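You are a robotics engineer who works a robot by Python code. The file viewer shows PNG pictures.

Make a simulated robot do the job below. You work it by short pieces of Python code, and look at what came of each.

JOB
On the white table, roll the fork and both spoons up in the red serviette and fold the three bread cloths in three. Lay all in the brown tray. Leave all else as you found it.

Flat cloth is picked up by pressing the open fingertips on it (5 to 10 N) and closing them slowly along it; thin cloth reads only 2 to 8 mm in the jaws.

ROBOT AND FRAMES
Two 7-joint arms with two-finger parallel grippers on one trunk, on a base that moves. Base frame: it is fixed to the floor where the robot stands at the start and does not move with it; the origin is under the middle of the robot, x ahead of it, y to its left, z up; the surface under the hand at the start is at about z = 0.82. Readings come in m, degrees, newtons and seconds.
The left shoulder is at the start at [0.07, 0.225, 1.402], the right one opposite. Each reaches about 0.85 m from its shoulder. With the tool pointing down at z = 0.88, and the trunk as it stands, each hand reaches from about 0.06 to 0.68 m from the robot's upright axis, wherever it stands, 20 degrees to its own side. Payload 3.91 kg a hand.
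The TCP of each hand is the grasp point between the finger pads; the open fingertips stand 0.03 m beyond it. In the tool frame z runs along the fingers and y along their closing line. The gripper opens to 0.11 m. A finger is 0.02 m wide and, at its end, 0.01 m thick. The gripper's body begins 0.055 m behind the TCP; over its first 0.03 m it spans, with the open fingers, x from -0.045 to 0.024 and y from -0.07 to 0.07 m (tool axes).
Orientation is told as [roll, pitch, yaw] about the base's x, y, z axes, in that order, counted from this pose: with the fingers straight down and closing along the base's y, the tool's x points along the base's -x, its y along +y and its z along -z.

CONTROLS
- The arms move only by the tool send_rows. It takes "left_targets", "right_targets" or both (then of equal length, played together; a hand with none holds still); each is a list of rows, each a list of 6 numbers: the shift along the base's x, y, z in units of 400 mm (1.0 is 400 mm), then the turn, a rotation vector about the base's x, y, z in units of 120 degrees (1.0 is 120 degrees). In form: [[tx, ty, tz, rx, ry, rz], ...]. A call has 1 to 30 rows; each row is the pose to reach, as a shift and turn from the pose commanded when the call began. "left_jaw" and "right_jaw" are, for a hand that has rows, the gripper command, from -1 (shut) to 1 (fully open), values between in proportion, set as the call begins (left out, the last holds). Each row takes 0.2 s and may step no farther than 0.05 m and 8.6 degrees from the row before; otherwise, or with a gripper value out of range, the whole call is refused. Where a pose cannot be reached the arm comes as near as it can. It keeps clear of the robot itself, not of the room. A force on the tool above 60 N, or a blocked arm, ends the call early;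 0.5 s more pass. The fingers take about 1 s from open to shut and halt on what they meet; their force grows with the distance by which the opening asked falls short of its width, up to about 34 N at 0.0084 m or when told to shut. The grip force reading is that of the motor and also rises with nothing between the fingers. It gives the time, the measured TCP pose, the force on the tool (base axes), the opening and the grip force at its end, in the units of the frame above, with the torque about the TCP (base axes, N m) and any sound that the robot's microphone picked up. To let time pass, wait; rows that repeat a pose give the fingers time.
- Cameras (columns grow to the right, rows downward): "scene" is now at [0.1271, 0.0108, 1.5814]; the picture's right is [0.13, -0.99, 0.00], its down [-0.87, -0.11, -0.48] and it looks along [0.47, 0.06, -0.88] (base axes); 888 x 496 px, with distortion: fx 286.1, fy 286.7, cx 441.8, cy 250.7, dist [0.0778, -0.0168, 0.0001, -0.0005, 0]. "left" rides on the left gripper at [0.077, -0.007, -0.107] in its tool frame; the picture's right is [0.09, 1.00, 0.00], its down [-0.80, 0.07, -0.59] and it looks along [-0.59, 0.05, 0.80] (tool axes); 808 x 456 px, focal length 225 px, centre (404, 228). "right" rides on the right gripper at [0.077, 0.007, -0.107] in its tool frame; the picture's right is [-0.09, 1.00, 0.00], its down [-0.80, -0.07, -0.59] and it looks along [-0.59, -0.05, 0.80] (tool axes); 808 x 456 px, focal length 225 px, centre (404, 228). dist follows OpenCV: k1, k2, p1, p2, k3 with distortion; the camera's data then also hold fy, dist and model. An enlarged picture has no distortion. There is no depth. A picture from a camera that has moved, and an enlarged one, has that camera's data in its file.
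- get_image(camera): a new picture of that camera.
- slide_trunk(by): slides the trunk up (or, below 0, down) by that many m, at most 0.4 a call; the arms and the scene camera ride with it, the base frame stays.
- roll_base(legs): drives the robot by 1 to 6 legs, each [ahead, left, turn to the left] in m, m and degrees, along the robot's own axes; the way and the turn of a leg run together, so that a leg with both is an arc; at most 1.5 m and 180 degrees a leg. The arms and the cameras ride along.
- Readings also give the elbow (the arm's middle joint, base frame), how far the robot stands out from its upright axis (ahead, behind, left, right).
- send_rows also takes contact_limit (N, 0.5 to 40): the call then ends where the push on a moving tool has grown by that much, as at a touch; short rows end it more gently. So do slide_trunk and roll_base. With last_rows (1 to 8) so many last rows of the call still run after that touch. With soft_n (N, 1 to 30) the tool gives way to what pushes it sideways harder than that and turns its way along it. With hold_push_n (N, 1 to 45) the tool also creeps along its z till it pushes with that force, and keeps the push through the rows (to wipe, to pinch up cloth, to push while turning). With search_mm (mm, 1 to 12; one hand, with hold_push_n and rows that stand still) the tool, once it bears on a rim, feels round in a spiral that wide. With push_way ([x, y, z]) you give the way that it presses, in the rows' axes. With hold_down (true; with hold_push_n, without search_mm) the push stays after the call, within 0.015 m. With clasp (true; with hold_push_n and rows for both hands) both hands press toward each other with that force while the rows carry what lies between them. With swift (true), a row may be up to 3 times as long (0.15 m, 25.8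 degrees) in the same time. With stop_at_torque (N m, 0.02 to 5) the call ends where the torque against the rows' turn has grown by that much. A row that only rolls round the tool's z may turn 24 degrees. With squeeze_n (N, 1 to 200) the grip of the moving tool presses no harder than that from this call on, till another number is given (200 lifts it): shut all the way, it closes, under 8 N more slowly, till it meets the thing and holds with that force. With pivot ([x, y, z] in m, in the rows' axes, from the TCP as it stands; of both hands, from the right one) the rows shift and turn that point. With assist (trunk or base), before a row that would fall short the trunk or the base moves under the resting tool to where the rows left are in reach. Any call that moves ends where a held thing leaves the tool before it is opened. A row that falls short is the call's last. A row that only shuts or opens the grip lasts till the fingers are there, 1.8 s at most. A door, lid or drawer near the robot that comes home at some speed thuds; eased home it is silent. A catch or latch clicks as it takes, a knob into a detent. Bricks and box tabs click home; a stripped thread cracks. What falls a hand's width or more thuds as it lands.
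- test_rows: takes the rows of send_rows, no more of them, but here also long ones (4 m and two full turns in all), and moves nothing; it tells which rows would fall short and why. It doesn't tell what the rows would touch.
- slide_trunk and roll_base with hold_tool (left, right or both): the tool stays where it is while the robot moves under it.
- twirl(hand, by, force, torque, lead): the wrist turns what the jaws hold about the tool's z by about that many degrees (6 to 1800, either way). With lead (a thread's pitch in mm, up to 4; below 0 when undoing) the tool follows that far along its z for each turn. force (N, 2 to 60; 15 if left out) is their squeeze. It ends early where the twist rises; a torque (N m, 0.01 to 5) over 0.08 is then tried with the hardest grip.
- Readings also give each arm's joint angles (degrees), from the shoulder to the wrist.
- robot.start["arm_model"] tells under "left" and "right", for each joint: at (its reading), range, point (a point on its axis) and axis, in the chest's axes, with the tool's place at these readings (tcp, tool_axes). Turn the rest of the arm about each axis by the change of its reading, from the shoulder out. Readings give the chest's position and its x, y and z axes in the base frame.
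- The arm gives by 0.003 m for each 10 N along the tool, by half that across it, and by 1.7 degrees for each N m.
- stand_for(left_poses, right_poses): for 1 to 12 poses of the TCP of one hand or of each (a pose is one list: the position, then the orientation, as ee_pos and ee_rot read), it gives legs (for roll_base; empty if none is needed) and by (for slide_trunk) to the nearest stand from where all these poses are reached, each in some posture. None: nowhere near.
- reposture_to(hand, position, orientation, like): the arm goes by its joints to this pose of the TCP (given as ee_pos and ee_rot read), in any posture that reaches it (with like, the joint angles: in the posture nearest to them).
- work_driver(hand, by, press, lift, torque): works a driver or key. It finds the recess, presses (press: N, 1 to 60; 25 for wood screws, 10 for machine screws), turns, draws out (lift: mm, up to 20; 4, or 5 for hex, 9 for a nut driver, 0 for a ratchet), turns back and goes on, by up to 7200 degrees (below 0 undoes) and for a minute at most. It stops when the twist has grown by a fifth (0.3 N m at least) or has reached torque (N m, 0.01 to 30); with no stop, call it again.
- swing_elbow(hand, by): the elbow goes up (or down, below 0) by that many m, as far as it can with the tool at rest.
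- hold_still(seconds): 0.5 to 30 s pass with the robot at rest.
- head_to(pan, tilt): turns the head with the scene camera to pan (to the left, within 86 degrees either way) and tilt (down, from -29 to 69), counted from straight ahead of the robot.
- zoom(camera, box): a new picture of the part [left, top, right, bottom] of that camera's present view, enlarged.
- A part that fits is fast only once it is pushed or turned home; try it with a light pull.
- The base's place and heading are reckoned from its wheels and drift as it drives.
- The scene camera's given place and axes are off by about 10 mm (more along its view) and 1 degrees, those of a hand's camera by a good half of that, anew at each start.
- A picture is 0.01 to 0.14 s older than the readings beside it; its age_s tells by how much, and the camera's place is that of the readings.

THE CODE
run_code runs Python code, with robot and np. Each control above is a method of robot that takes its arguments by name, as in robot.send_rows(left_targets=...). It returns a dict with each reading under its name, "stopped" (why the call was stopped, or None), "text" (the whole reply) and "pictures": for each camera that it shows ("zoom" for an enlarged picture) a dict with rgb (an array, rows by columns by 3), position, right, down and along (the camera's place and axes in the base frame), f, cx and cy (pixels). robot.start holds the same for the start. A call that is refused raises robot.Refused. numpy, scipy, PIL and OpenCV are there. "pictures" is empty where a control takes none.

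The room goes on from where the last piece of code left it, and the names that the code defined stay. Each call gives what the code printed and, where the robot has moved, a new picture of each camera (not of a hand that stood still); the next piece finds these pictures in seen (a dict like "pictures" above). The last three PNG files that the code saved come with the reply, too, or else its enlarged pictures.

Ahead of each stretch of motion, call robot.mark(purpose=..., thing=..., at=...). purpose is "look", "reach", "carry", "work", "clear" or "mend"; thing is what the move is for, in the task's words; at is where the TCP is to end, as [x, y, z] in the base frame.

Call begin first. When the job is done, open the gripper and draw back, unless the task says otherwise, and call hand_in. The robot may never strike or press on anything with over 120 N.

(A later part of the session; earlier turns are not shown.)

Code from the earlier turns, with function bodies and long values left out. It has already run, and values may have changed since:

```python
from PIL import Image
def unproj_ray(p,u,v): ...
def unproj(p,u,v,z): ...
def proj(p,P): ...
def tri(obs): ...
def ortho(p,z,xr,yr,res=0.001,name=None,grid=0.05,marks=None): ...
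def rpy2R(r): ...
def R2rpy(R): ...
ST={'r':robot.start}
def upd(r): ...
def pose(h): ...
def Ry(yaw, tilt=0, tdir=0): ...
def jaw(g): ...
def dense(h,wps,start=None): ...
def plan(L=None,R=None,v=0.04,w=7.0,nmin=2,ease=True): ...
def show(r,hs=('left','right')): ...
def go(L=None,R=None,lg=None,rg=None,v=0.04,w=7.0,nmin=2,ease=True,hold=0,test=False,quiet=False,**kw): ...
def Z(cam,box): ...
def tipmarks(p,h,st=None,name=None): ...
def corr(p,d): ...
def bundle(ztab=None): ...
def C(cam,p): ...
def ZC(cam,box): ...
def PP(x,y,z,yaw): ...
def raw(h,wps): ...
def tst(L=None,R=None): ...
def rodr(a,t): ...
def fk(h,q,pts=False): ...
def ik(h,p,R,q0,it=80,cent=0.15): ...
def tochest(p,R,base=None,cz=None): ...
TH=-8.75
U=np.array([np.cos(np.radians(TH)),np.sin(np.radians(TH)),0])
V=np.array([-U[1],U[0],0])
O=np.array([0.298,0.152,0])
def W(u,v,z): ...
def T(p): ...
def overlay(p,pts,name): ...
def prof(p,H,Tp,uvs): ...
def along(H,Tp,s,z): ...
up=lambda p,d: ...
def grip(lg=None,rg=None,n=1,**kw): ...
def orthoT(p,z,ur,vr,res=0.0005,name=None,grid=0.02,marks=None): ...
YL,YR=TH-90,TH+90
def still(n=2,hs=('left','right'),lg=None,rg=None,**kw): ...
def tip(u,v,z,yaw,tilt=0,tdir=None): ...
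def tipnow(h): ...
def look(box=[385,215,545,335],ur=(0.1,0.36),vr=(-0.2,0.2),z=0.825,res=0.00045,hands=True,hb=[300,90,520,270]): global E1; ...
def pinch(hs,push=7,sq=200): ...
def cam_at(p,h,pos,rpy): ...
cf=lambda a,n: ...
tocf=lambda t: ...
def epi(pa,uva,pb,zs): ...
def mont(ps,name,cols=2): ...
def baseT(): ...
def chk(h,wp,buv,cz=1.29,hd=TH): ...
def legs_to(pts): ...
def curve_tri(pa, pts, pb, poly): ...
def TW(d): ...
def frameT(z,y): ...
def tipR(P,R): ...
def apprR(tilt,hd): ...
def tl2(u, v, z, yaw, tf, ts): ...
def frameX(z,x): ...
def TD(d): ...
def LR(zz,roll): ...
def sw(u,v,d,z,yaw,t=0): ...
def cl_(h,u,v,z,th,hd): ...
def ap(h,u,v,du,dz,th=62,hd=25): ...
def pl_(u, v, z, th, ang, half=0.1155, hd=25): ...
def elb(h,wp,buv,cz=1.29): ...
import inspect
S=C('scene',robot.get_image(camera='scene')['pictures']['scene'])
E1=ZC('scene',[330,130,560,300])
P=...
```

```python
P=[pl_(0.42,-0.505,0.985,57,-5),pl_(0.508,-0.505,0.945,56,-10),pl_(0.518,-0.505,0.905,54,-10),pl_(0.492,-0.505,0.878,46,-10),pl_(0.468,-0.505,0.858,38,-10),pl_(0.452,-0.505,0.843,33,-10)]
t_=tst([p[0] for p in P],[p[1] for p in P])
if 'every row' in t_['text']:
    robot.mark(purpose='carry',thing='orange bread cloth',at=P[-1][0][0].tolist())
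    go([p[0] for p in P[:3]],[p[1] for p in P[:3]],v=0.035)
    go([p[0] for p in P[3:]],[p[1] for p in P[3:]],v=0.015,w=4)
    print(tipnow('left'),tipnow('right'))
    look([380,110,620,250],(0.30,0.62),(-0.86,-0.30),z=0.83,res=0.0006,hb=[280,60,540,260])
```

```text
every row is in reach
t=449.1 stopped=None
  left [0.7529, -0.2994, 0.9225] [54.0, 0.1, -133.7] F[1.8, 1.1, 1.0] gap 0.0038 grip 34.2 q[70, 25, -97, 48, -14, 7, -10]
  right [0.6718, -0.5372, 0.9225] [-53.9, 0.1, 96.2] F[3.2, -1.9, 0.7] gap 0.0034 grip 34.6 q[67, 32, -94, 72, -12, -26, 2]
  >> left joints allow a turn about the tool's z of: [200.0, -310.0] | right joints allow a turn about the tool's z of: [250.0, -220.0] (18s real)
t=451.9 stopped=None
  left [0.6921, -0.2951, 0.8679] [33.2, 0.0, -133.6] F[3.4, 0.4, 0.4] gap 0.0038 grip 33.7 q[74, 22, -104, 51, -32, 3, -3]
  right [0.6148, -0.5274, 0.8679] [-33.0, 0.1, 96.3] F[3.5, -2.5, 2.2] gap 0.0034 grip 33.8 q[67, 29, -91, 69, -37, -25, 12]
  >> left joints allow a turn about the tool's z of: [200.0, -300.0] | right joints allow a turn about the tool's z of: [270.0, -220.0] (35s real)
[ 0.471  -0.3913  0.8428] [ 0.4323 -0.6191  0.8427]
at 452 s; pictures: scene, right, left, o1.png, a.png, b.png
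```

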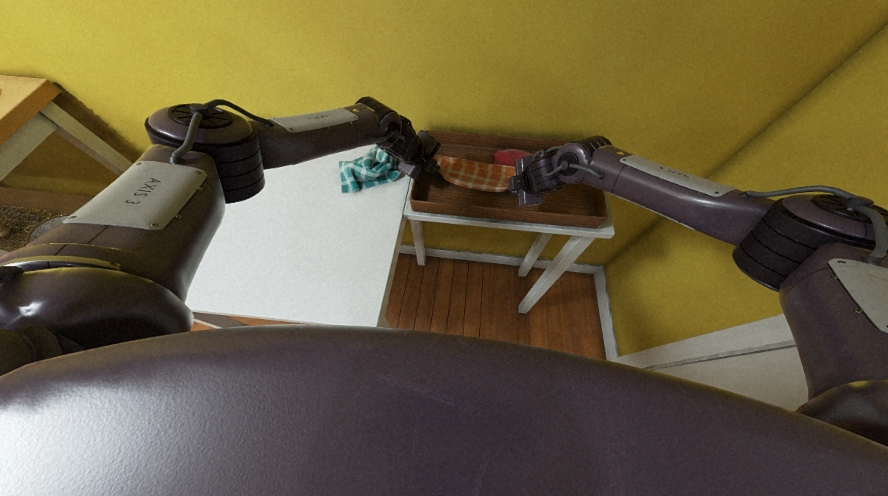

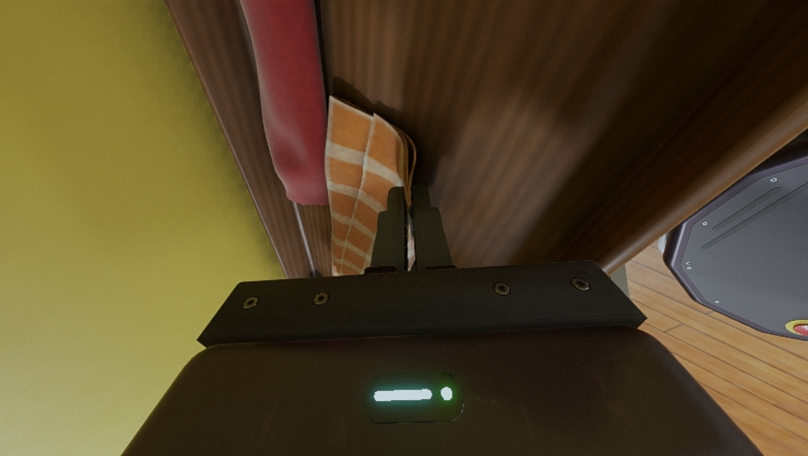

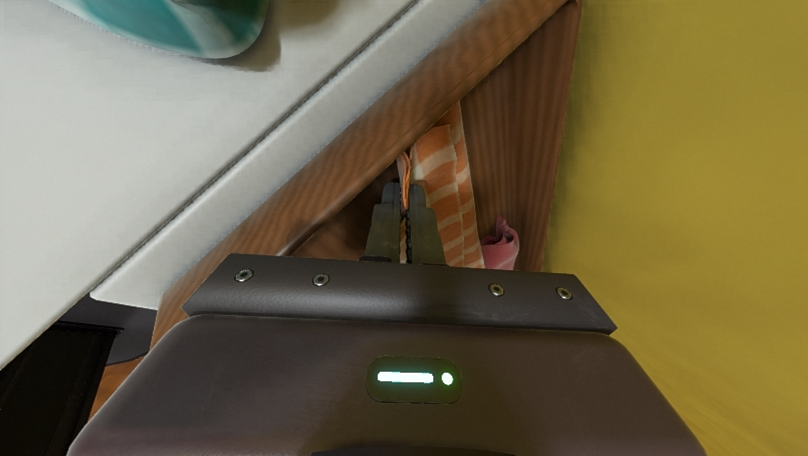

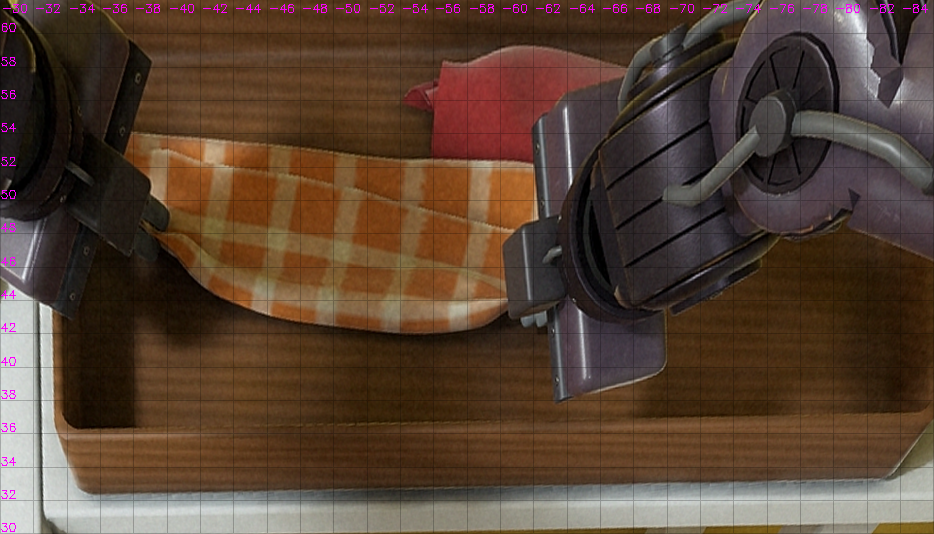

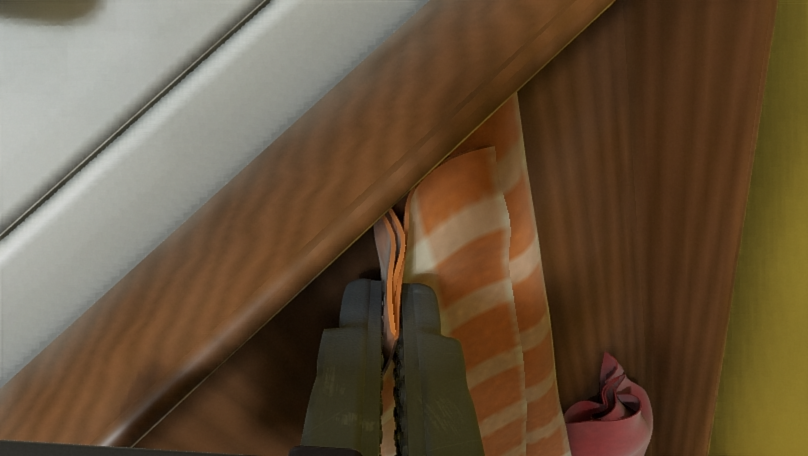

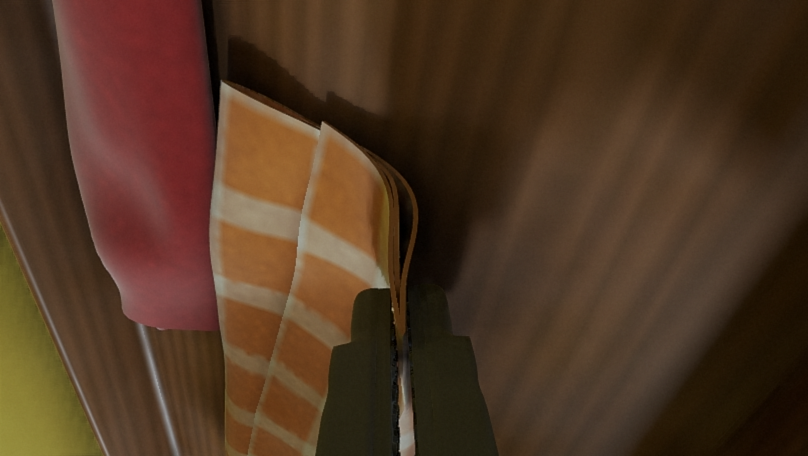

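```python
def back(h,d,up=0):
    p,R=pose(h);return (p-d*R[:,2]+np.array([0,0,up]),R)
robot.mark(purpose='clear',thing='orange bread cloth',at=back('left',0.14)[0].tolist())
grip(0.024,0.024)
go([back('left',0.035)],[back('right',0.035)],v=0.015)
go([back('left',0.11)],[back('right',0.11)],v=0.04)
look([380,110,620,250],(0.30,0.62),(-0.86,-0.30),z=0.83,res=0.0006,hb=[280,20,540,220])
```

```text
t=453.7 stopped=None
  left [0.6928, -0.2954, 0.8679] [33.1, 0.0, -133.6] F[1.8, 0.6, 0.6] gap 0.0239 grip 0.0 q[74, 22, -104, 51, -32, 3, -3]
  right [0.6141, -0.5272, 0.8681] [-32.9, 0.1, 96.3] F[0.1, -0.8, 3.2] gap 0.0243 grip 0.1 q[67, 29, -91, 69, -38, -25, 12]
t=454.9 stopped=None
  left [0.6788, -0.2817, 0.897] [33.2, 0.0, -133.6] F[0.2, 0.8, -0.6] gap 0.0239 grip 0.0 q[77, 29, -103, 62, -35, -1, -2]
  right [0.5953, -0.5294, 0.8982] [-32.9, 0.1, 96.3] F[0.4, -1.2, 1.1] gap 0.0243 grip 0.1 q[69, 34, -89, 78, -42, -28, 15]
  >> left joints allow a turn about the tool's z of: [200.0, -290.0] | right joints allow a turn about the tool's z of: [270.0, -220.0] (5s real)
t=456.1 stopped=None
  left [0.6348, -0.2402, 0.989] [33.1, 0.0, -133.6] F[1.8, 1.3, 0.0] gap 0.0239 grip 0.0 q[86, 45, -100, 86, -44, -5, 3]
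  right [0.5354, -0.5356, 0.99] [-32.9, 0.1, 96.3] F[2.0, -1.3, 0.1] gap 0.0243 grip 0.0 q[74, 45, -84, 101, -57, -31, 29]
  >> left joints allow a turn about the tool's z of: [200.0, -250.0] | right joints allow a turn about the tool's z of: [300.0, -230.0] (1s real)
at 456 s; pictures: scene, right, left, o1.png, a.png, b.png
```

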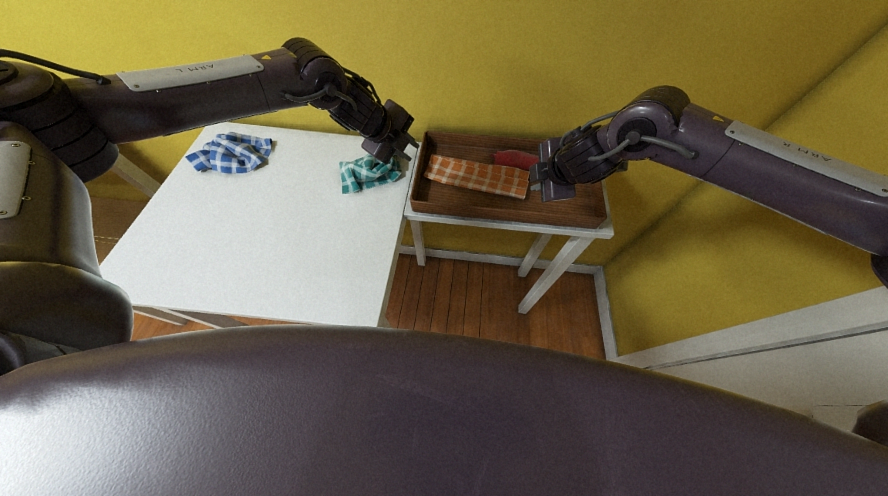

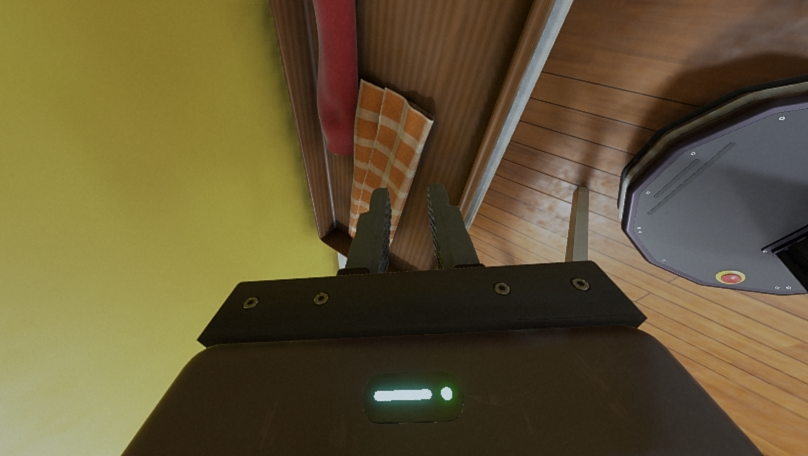

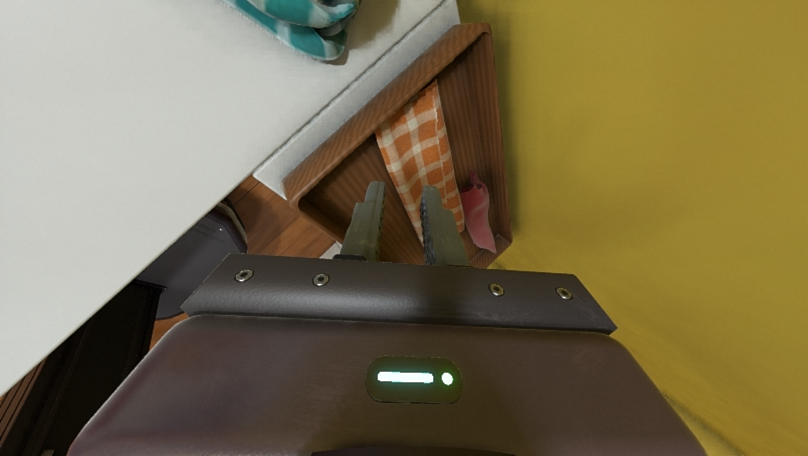

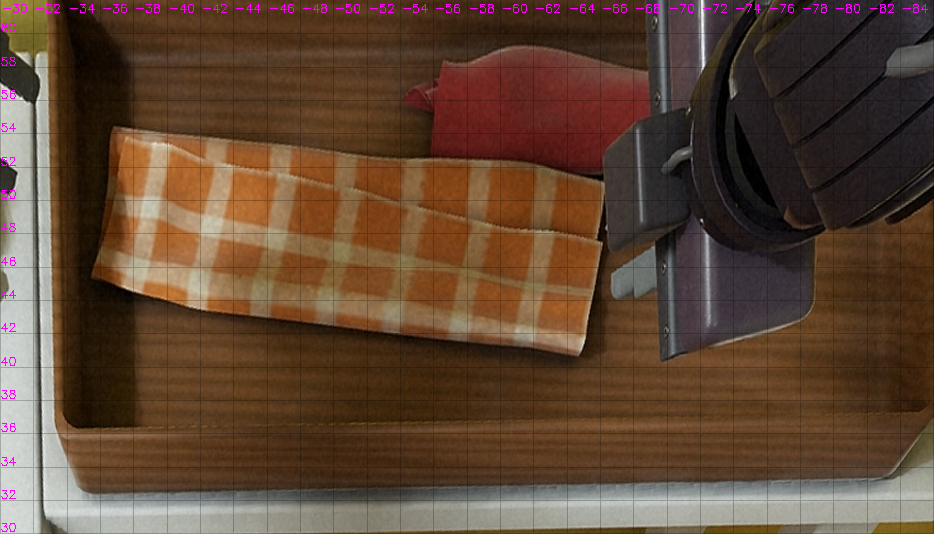

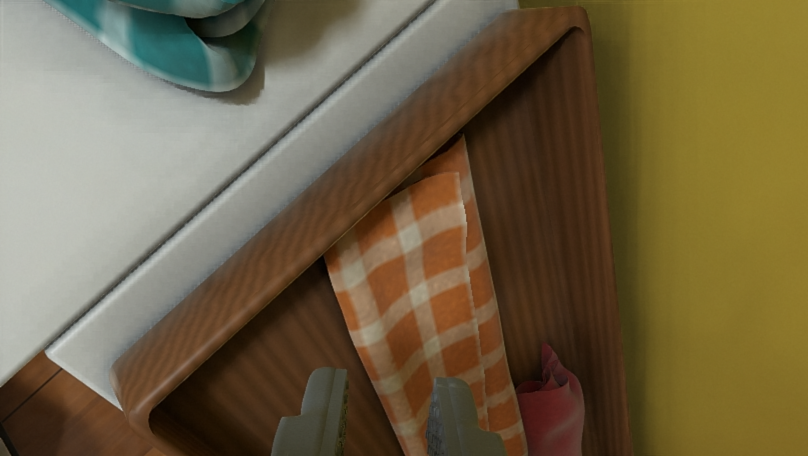

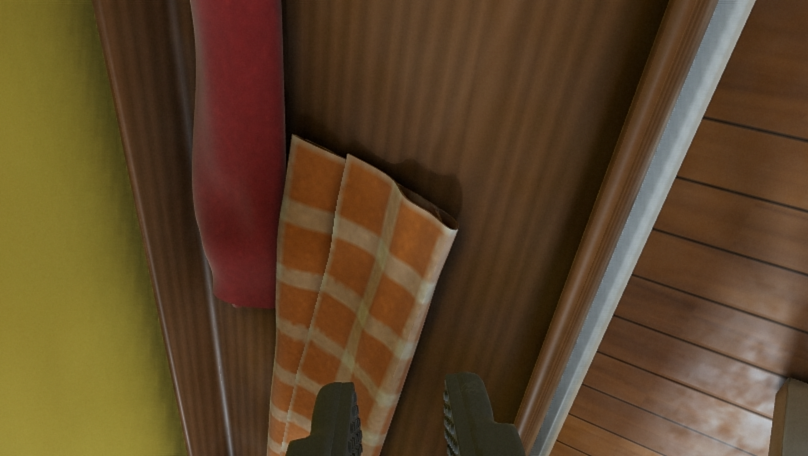

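```python
TE0=ZC('scene',[325,130,425,205]);Image.fromarray(TE0['rgb']).save('a.png')
BL0=ZC('scene',[175,115,290,190]);Image.fromarray(BL0['rgb']).save('b.png')
orthoT(TE0,0.822,(0.32,0.60),(-0.35,-0.10),res=0.0003,name='o1.png');
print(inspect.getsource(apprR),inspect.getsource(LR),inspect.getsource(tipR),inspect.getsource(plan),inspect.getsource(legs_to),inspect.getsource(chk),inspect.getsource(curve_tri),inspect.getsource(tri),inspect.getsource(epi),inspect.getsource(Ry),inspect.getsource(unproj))
print(YL,YR,TH)
```

```text
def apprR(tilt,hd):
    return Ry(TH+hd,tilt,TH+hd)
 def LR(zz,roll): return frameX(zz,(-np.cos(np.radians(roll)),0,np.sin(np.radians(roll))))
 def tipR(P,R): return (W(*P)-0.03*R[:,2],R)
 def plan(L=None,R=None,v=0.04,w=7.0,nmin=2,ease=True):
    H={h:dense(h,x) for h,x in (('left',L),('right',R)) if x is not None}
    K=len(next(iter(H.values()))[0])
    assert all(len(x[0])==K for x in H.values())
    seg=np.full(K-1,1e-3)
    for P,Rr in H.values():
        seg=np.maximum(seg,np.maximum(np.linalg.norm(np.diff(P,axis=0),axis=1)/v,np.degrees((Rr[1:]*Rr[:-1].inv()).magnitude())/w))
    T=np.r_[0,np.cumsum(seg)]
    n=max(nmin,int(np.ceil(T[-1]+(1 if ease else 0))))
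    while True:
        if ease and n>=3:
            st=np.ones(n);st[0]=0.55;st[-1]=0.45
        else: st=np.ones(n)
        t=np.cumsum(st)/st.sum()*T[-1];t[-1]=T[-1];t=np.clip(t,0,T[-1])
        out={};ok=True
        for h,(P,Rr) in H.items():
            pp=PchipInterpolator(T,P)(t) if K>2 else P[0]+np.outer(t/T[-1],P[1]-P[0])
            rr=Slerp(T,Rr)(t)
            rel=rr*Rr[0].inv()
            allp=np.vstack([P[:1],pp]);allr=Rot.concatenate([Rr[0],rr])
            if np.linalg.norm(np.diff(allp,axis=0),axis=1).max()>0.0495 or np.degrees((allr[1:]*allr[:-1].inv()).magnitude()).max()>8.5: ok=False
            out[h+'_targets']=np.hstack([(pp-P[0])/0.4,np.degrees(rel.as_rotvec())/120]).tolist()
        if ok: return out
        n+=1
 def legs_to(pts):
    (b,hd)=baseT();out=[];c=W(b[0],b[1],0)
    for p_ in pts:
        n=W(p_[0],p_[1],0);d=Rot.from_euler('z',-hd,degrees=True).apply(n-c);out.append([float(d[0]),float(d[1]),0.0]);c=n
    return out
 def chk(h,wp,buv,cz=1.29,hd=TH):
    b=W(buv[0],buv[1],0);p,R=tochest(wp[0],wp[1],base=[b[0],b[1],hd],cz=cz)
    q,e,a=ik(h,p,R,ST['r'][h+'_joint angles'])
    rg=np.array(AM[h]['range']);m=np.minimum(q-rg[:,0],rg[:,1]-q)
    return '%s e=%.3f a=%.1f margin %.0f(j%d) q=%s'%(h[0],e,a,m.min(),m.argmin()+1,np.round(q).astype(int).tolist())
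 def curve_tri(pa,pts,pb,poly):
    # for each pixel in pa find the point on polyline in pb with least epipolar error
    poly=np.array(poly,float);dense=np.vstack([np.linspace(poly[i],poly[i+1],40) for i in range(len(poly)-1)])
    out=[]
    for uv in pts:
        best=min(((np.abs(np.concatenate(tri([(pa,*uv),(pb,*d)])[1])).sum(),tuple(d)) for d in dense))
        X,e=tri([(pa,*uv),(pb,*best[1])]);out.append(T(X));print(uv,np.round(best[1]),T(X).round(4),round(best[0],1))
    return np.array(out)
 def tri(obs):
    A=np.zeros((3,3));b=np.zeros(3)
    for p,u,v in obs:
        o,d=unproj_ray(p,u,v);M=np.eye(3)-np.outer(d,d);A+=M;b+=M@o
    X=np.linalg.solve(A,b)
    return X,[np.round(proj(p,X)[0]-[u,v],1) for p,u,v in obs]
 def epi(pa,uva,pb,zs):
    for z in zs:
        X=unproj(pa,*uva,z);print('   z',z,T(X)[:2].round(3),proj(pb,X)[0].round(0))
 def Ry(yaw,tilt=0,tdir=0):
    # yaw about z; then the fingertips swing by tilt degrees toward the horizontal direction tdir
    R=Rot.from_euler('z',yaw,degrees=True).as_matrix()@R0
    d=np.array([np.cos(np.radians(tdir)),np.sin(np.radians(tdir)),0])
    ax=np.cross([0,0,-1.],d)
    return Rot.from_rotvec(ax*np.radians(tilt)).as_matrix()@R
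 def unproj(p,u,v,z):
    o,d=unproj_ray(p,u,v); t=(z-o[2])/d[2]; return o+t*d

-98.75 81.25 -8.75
at 456 s; pictures: a.png, b.png, o1.png
```

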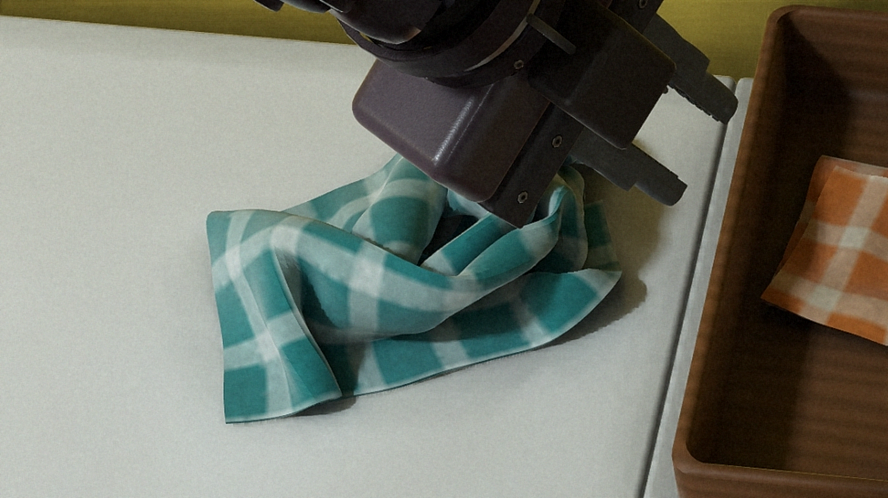

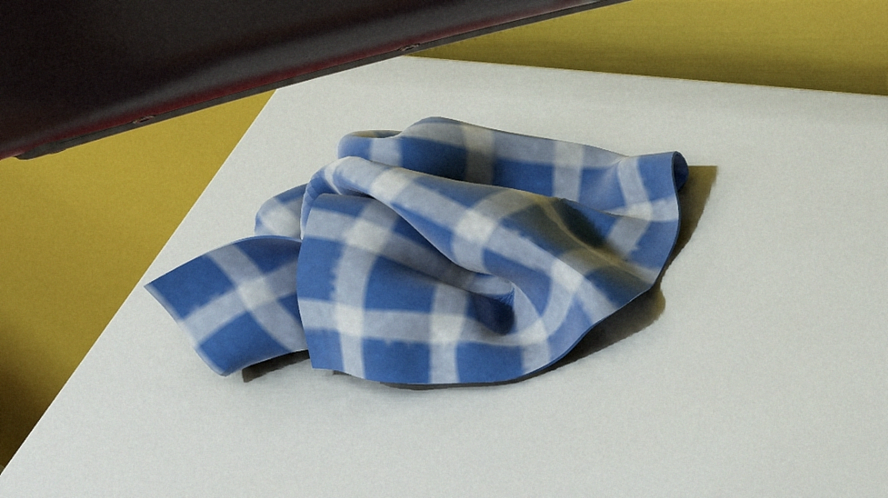

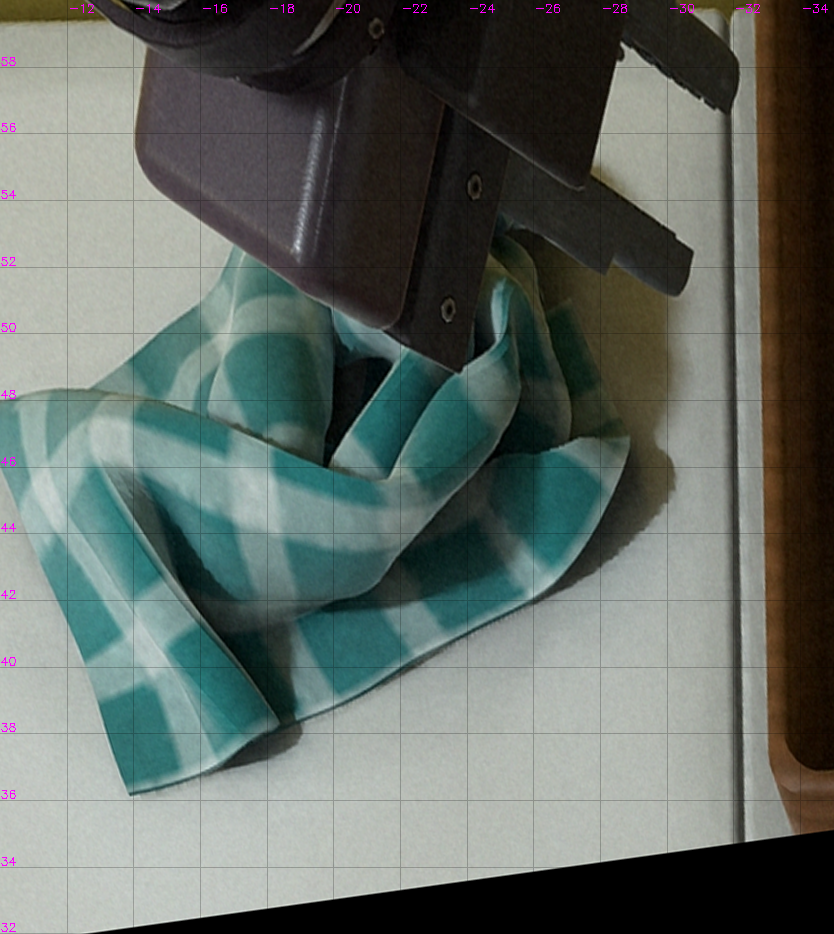

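```python
robot.mark(purpose='reach',thing='teal bread cloth',at=W(0.38,-0.15,0.853).tolist())
r=upd(robot.roll_base(legs=legs_to([(-0.338,-0.25),(-0.25,-0.03)])));show(r);print(baseT());print(r['text'])
S=C('scene',robot.get_image(camera='scene')['pictures']['scene'])
orthoT(S,0.82,(-0.04,0.64),(-0.42,0.42),res=0.0008,name='o1.png',grid=0.05);
```

```text
t=460.0 stopped=None
  left [0.6995, 0.2411, 0.9886] [33.1, -0.1, -133.4] F[1.1, 0.9, -1.6] gap 0.0239 grip 0.1 q[86, 45, -100, 86, -44, -5, 3]
  right [0.602, -0.0548, 0.9904] [-32.9, 0.2, 96.6] F[1.3, -0.8, -0.1] gap 0.0243 grip 0.1 q[75, 45, -84, 101, -57, -31, 29]
(array([-0.2516, -0.0281]), -7.9)
clock: 460.0
left_ee_pos: [0.6995, 0.2411, 0.9886]
left_ee_rot: [33.1, -0.1, -133.4]
left_ft_force: [1.1, 0.9, -1.6]
left_moment: [-0.08, 0.11, 0.02]
left_finger_gap: 0.0239
left_grip_force: 0.1
left_joint angles: [86.0, 45.3, -99.6, 85.9, -44.1, -4.6, 3.3]
left_elbow: [0.396, 0.542, 1.276]
right_ee_pos: [0.602, -0.0548, 0.9904]
right_ee_rot: [-32.9, 0.2, 96.6]
right_ft_force: [1.3, -0.8, -0.1]
right_moment: [0.1, -0.03, -0.36]
right_finger_gap: 0.0243
right_grip_force: 0.1
right_joint angles: [74.6, 45.2, -84.5, 100.7, -57.4, -31.0, 28.9]
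right_elbow: [0.271, -0.297, 1.237]
trunk travel left (down, up): [-0.79, 0.15]
robot x, y, heading: [0.0451, 0.1625, -7.9]
stands out: [0.67, 0.26, 0.5, 0.49]
chest position: [0.0514, 0.1626, 1.2951]
chest axes: [[0.9902, -0.1397, -0.0049], [0.1397, 0.9902, -0.0007], [0.0049, 0.0, 1.0]]
head pan, tilt: [7.3, 61.2]
at 460 s; pictures: scene, right, left, o1.png
```

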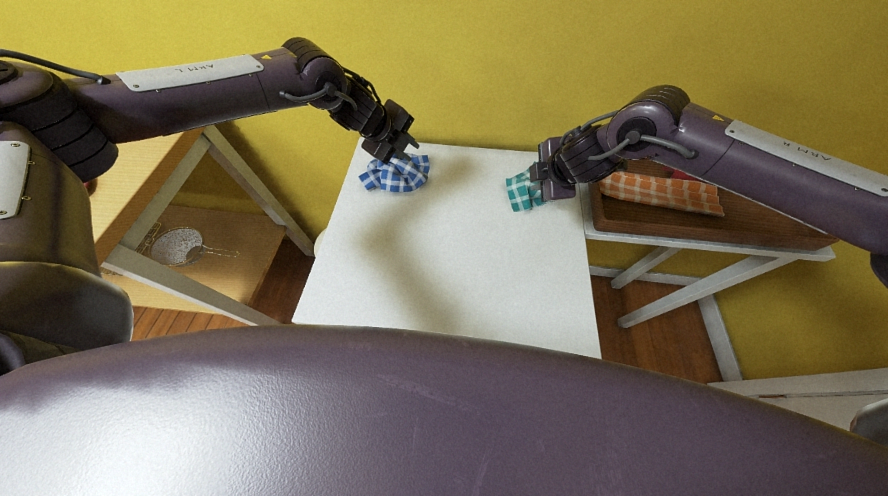

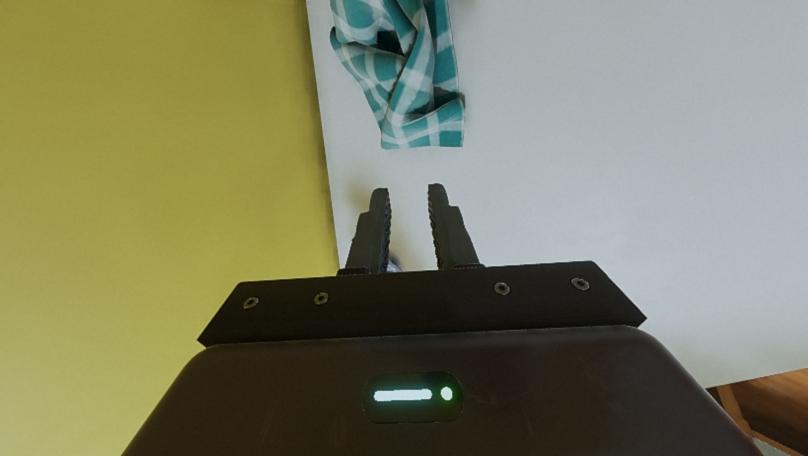

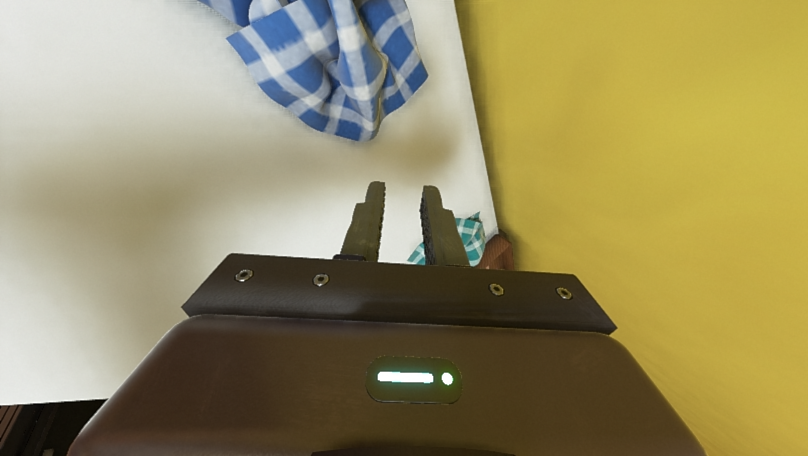

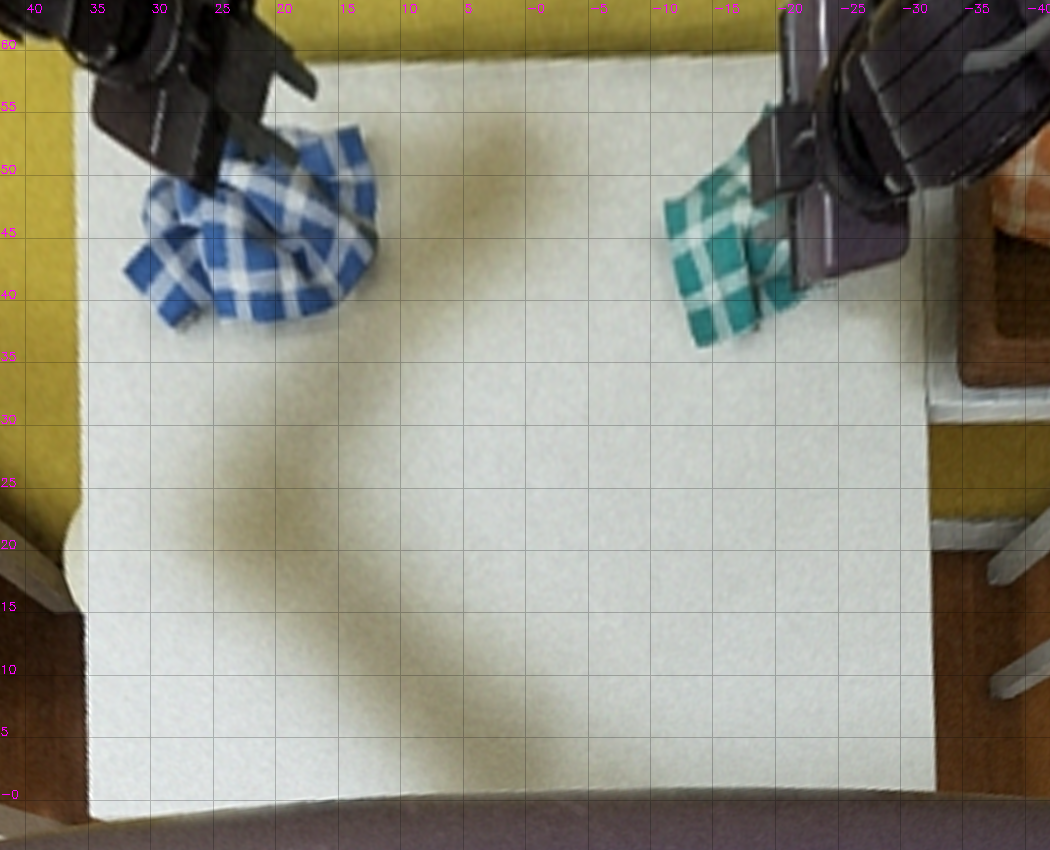

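```python
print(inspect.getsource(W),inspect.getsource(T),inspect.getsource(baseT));print(O,U,V)
def reframe(u0,v0,dth):
    global O,U,V,TH,YL,YR
    O=W(u0,v0,0);TH=TH+dth;YL=TH-90;YR=TH+90
    U=np.array([np.cos(np.radians(TH)),np.sin(np.radians(TH)),0]);V=np.array([-U[1],U[0],0])
reframe(-0.009,0.0105,1.1)
print(O,TH,baseT())
TS=ZC('scene',[485,150,565,225]);TR=ZC('right',[330,0,520,170])
a=orthoT(TS,0.822,(0.33,0.50),(-0.28,-0.10),res=0.0003);b=orthoT(TR,0.822,(0.33,0.50),(-0.28,-0.10),res=0.0003)
Image.fromarray(np.hstack([a,b])).save('o1.png')
Image.fromarray(TR['rgb']).save('a.png')
orthoT(S,0.82,(-0.04,0.64),(-0.42,0.42),res=0.0008,name='o2.png',grid=0.05);
BLs=ZC('scene',[345,130,445,205]);BLl=ZC('left',[170,0,470,170])
```

```text
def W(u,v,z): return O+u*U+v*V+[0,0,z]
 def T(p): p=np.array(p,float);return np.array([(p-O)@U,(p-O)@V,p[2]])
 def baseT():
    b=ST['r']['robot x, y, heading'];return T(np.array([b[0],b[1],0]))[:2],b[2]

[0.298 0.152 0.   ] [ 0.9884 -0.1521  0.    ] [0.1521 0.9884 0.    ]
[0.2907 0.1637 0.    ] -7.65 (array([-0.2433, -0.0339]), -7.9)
at 460 s; pictures: o1.png, a.png, o2.png
```

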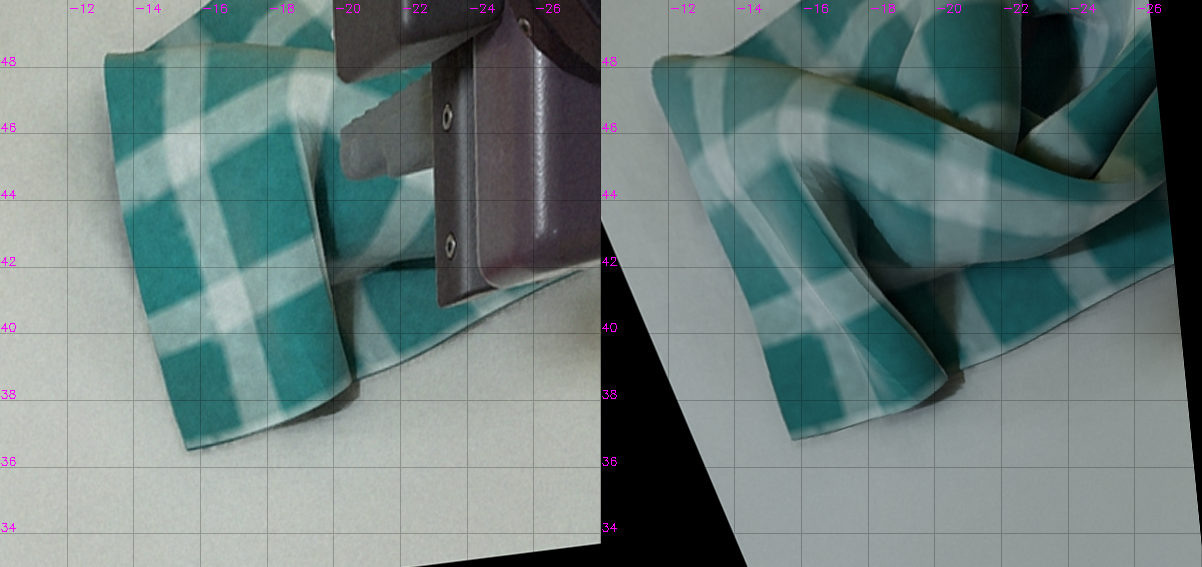

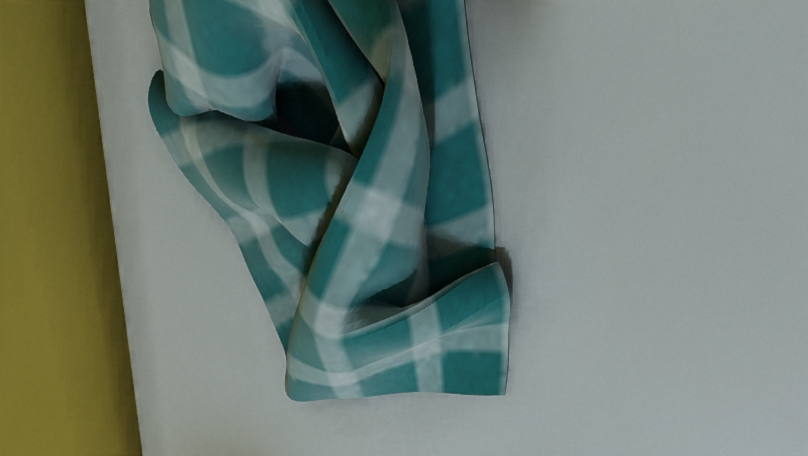

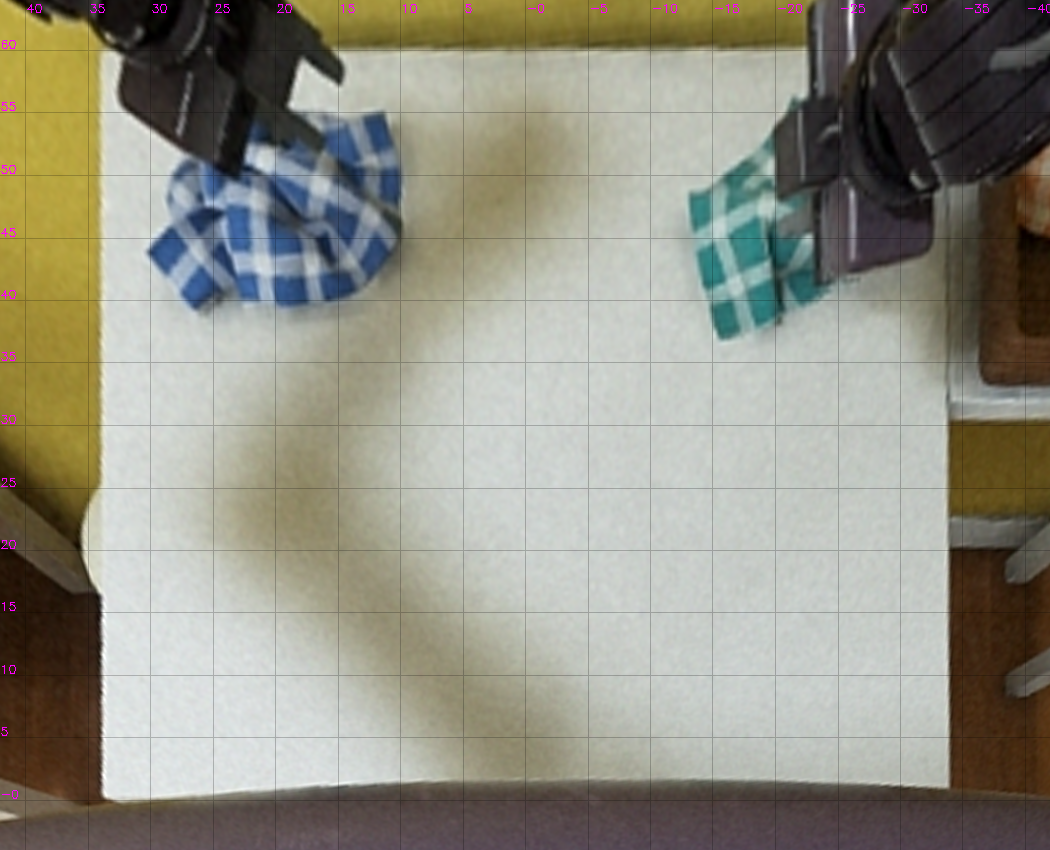

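```python
def apprL(tilt,hd): return Ry(TH-hd,tilt,TH-hd)
def pinchpt(c,ang,side,gap=0.035,cover=0.007,off=0.012):
    # corner c, closing direction ang (deg from +u, into the cloth), side=+1: cloth lies to the left of it
    a=np.radians(ang);d=np.array([np.cos(a),np.sin(a)]);e=side*np.array([-d[1],d[0]])
    return np.array(c)+(cover+gap/2)*d+off*e
pc=pinchpt((0.3665,-0.1565),17,-1);print(pc,tipnow('left'),tipnow('right'))
Rw=[tip(0.415,-0.17,0.95,TH+50,18,TH+15),tip(0.40,-0.163,0.92,TH-15,6,TH),tip(*pc,0.875,YL+17)]
Lw=[tipR((0.33,0.17,0.99),Ry(TH-95,42,TH-35)),tipR((0.26,0.17,0.97),Ry(TH-65,50,TH-35)),tipR((0.20,0.17,0.94),apprL(58,38))]
t_=tst(Lw,Rw+[]) ; t2=tst(None,Rw+[tip(*pc,0.823,YL+17)])
```

```text
[ 0.3934 -0.1608] [0.4081 0.1215 0.9635] [ 0.3534 -0.1712  0.9652]
every row is in reach
every row is in reach
at 460 s; pictures: scene
```

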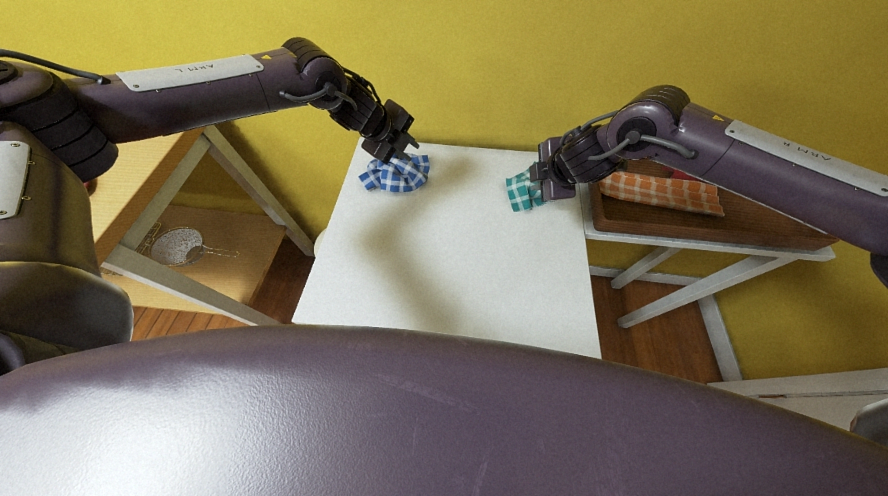

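```python
Rw=[tip(0.370,-0.168,0.95,TH+50,20,TH+15),tip(0.387,-0.163,0.915,TH-15,7,TH),tip(*pc,0.862,YL+17)]
robot.mark(purpose='reach',thing='teal bread cloth',at=tip(*pc,0.823,YL+17)[0].tolist())
go(Lw,Rw,lg=0.06,rg=0.035,v=0.04,w=8.2)
print(tipnow('right'))
TR=ZC('right',[300,60,510,240]);Image.fromarray(TR['rgb']).save('a.png')
orthoT(TR,0.822,(0.33,0.46),(-0.23,-0.11),res=0.0002,name='o1.png',marks=[pc],grid=0.01);
```

```text
t=465.7 stopped=None
  left [0.494, 0.3232, 0.9559] [-0.1, -57.9, -45.8] F[0.7, 1.4, 0.5] gap 0.0597 grip 0.1 q[54, 88, -104, 126, 10, -6, 61]
  right [0.6617, -0.048, 0.8912] [-0.1, -0.1, -80.7] F[2.6, 2.0, 1.3] gap 0.0353 grip 0.1 q[74, -4, -54, 3, -72, -37, 159]
  >> left joints allow a turn about the tool's z of: [230.0, -110.0] | right joints allow a turn about the tool's z of: [10.0, -330.0] (7s real)
[ 0.3958 -0.1605  0.8612]
at 466 s; pictures: scene, right, left, a.png, o1.png
```

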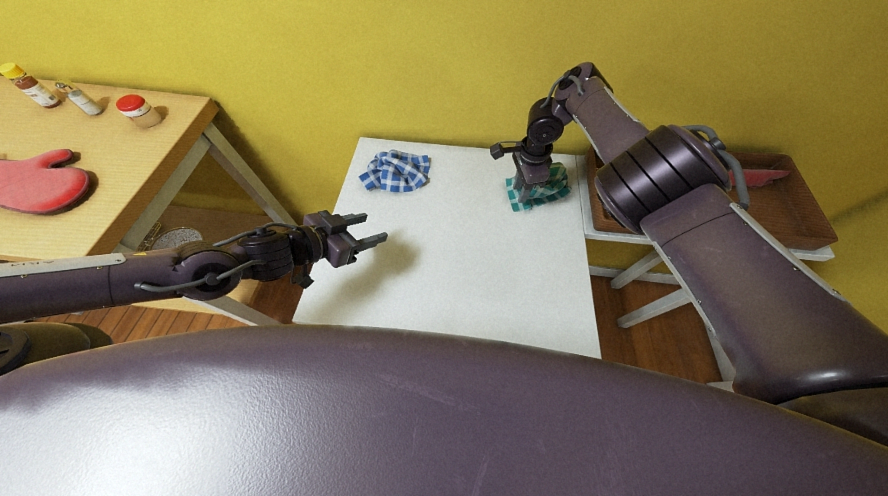

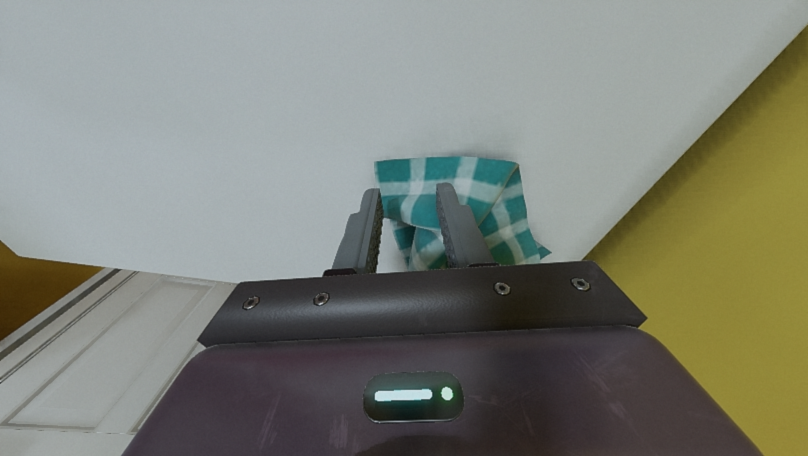

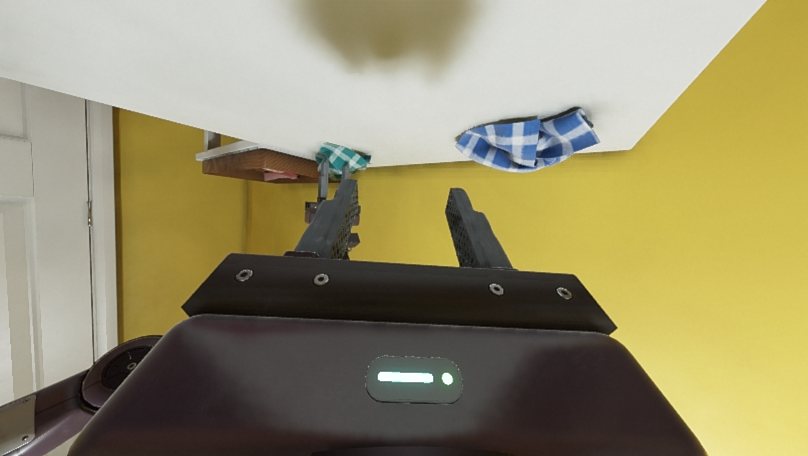

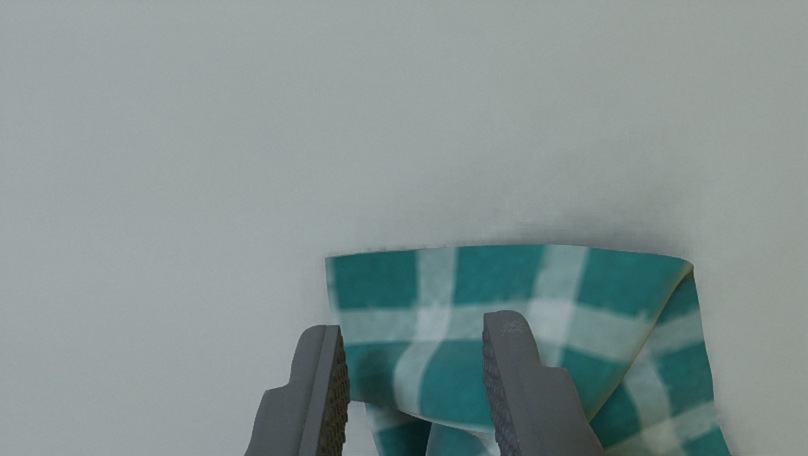

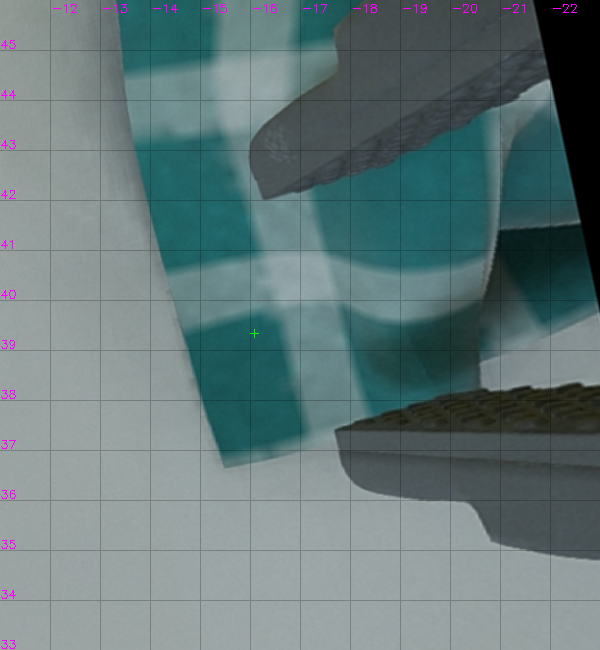

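```python
print(ST['r']['chest position'],ST['r']['trunk travel left (down, up)'])
pc=pinchpt((0.3665,-0.155),17,-1)
tst(None,[tip(*pc,0.823,YL+17)])
b,hd=baseT()
for cz in (1.29,1.25,1.22,1.19):
    print(cz,chk('right',tip(*pc,0.823,YL+17),b,cz,hd))
```

```text
[0.0503, 0.1637, 1.2956] [-0.79, 0.15]
every row is in reach
1.29 r e=0.000 a=0.0 margin 20(j2) q=[46, -3, -8, 39, -36, -84, 116]
1.25 r e=0.000 a=0.0 margin 19(j2) q=[46, -4, -3, 45, -43, -91, 121]
1.22 r e=0.000 a=0.0 margin 17(j2) q=[47, -6, 2, 48, -49, -97, 125]
1.19 r e=0.000 a=0.0 margin 12(j6) q=[47, -8, 6, 51, -50, -103, 124]
at 466 s; pictures: scene
```

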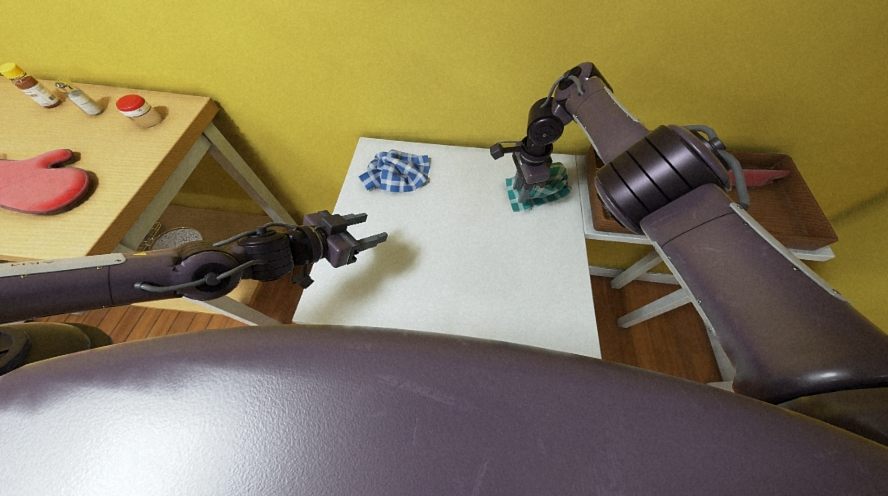

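```python
go(None,[tip(*pc,0.8235,YL+17)],v=0.015,nmin=3,hold=1)
print(tipnow('right'))
tn=tipnow('right')
if np.hypot(*(tn[:2]-pc))<0.002:
    pinch(('right',))
    print(tipnow('right'))
Image.fromarray(Z('right',[300,90,520,270])['rgb']).save('a.png')
```

```text
t=467.5 stopped=None
  right [0.6574, -0.0474, 0.8544] [-0.1, -0.2, -80.7] F[-1.0, -0.6, 0.8] gap 0.0353 grip 0.1 q[67, -2, -41, 9, -64, -49, 151]
  >> right joints allow a turn about the tool's z of: [150.0, -320.0] (5s real)
[ 0.3915 -0.1606  0.8244]
at 468 s; pictures: scene, right, a.png
```

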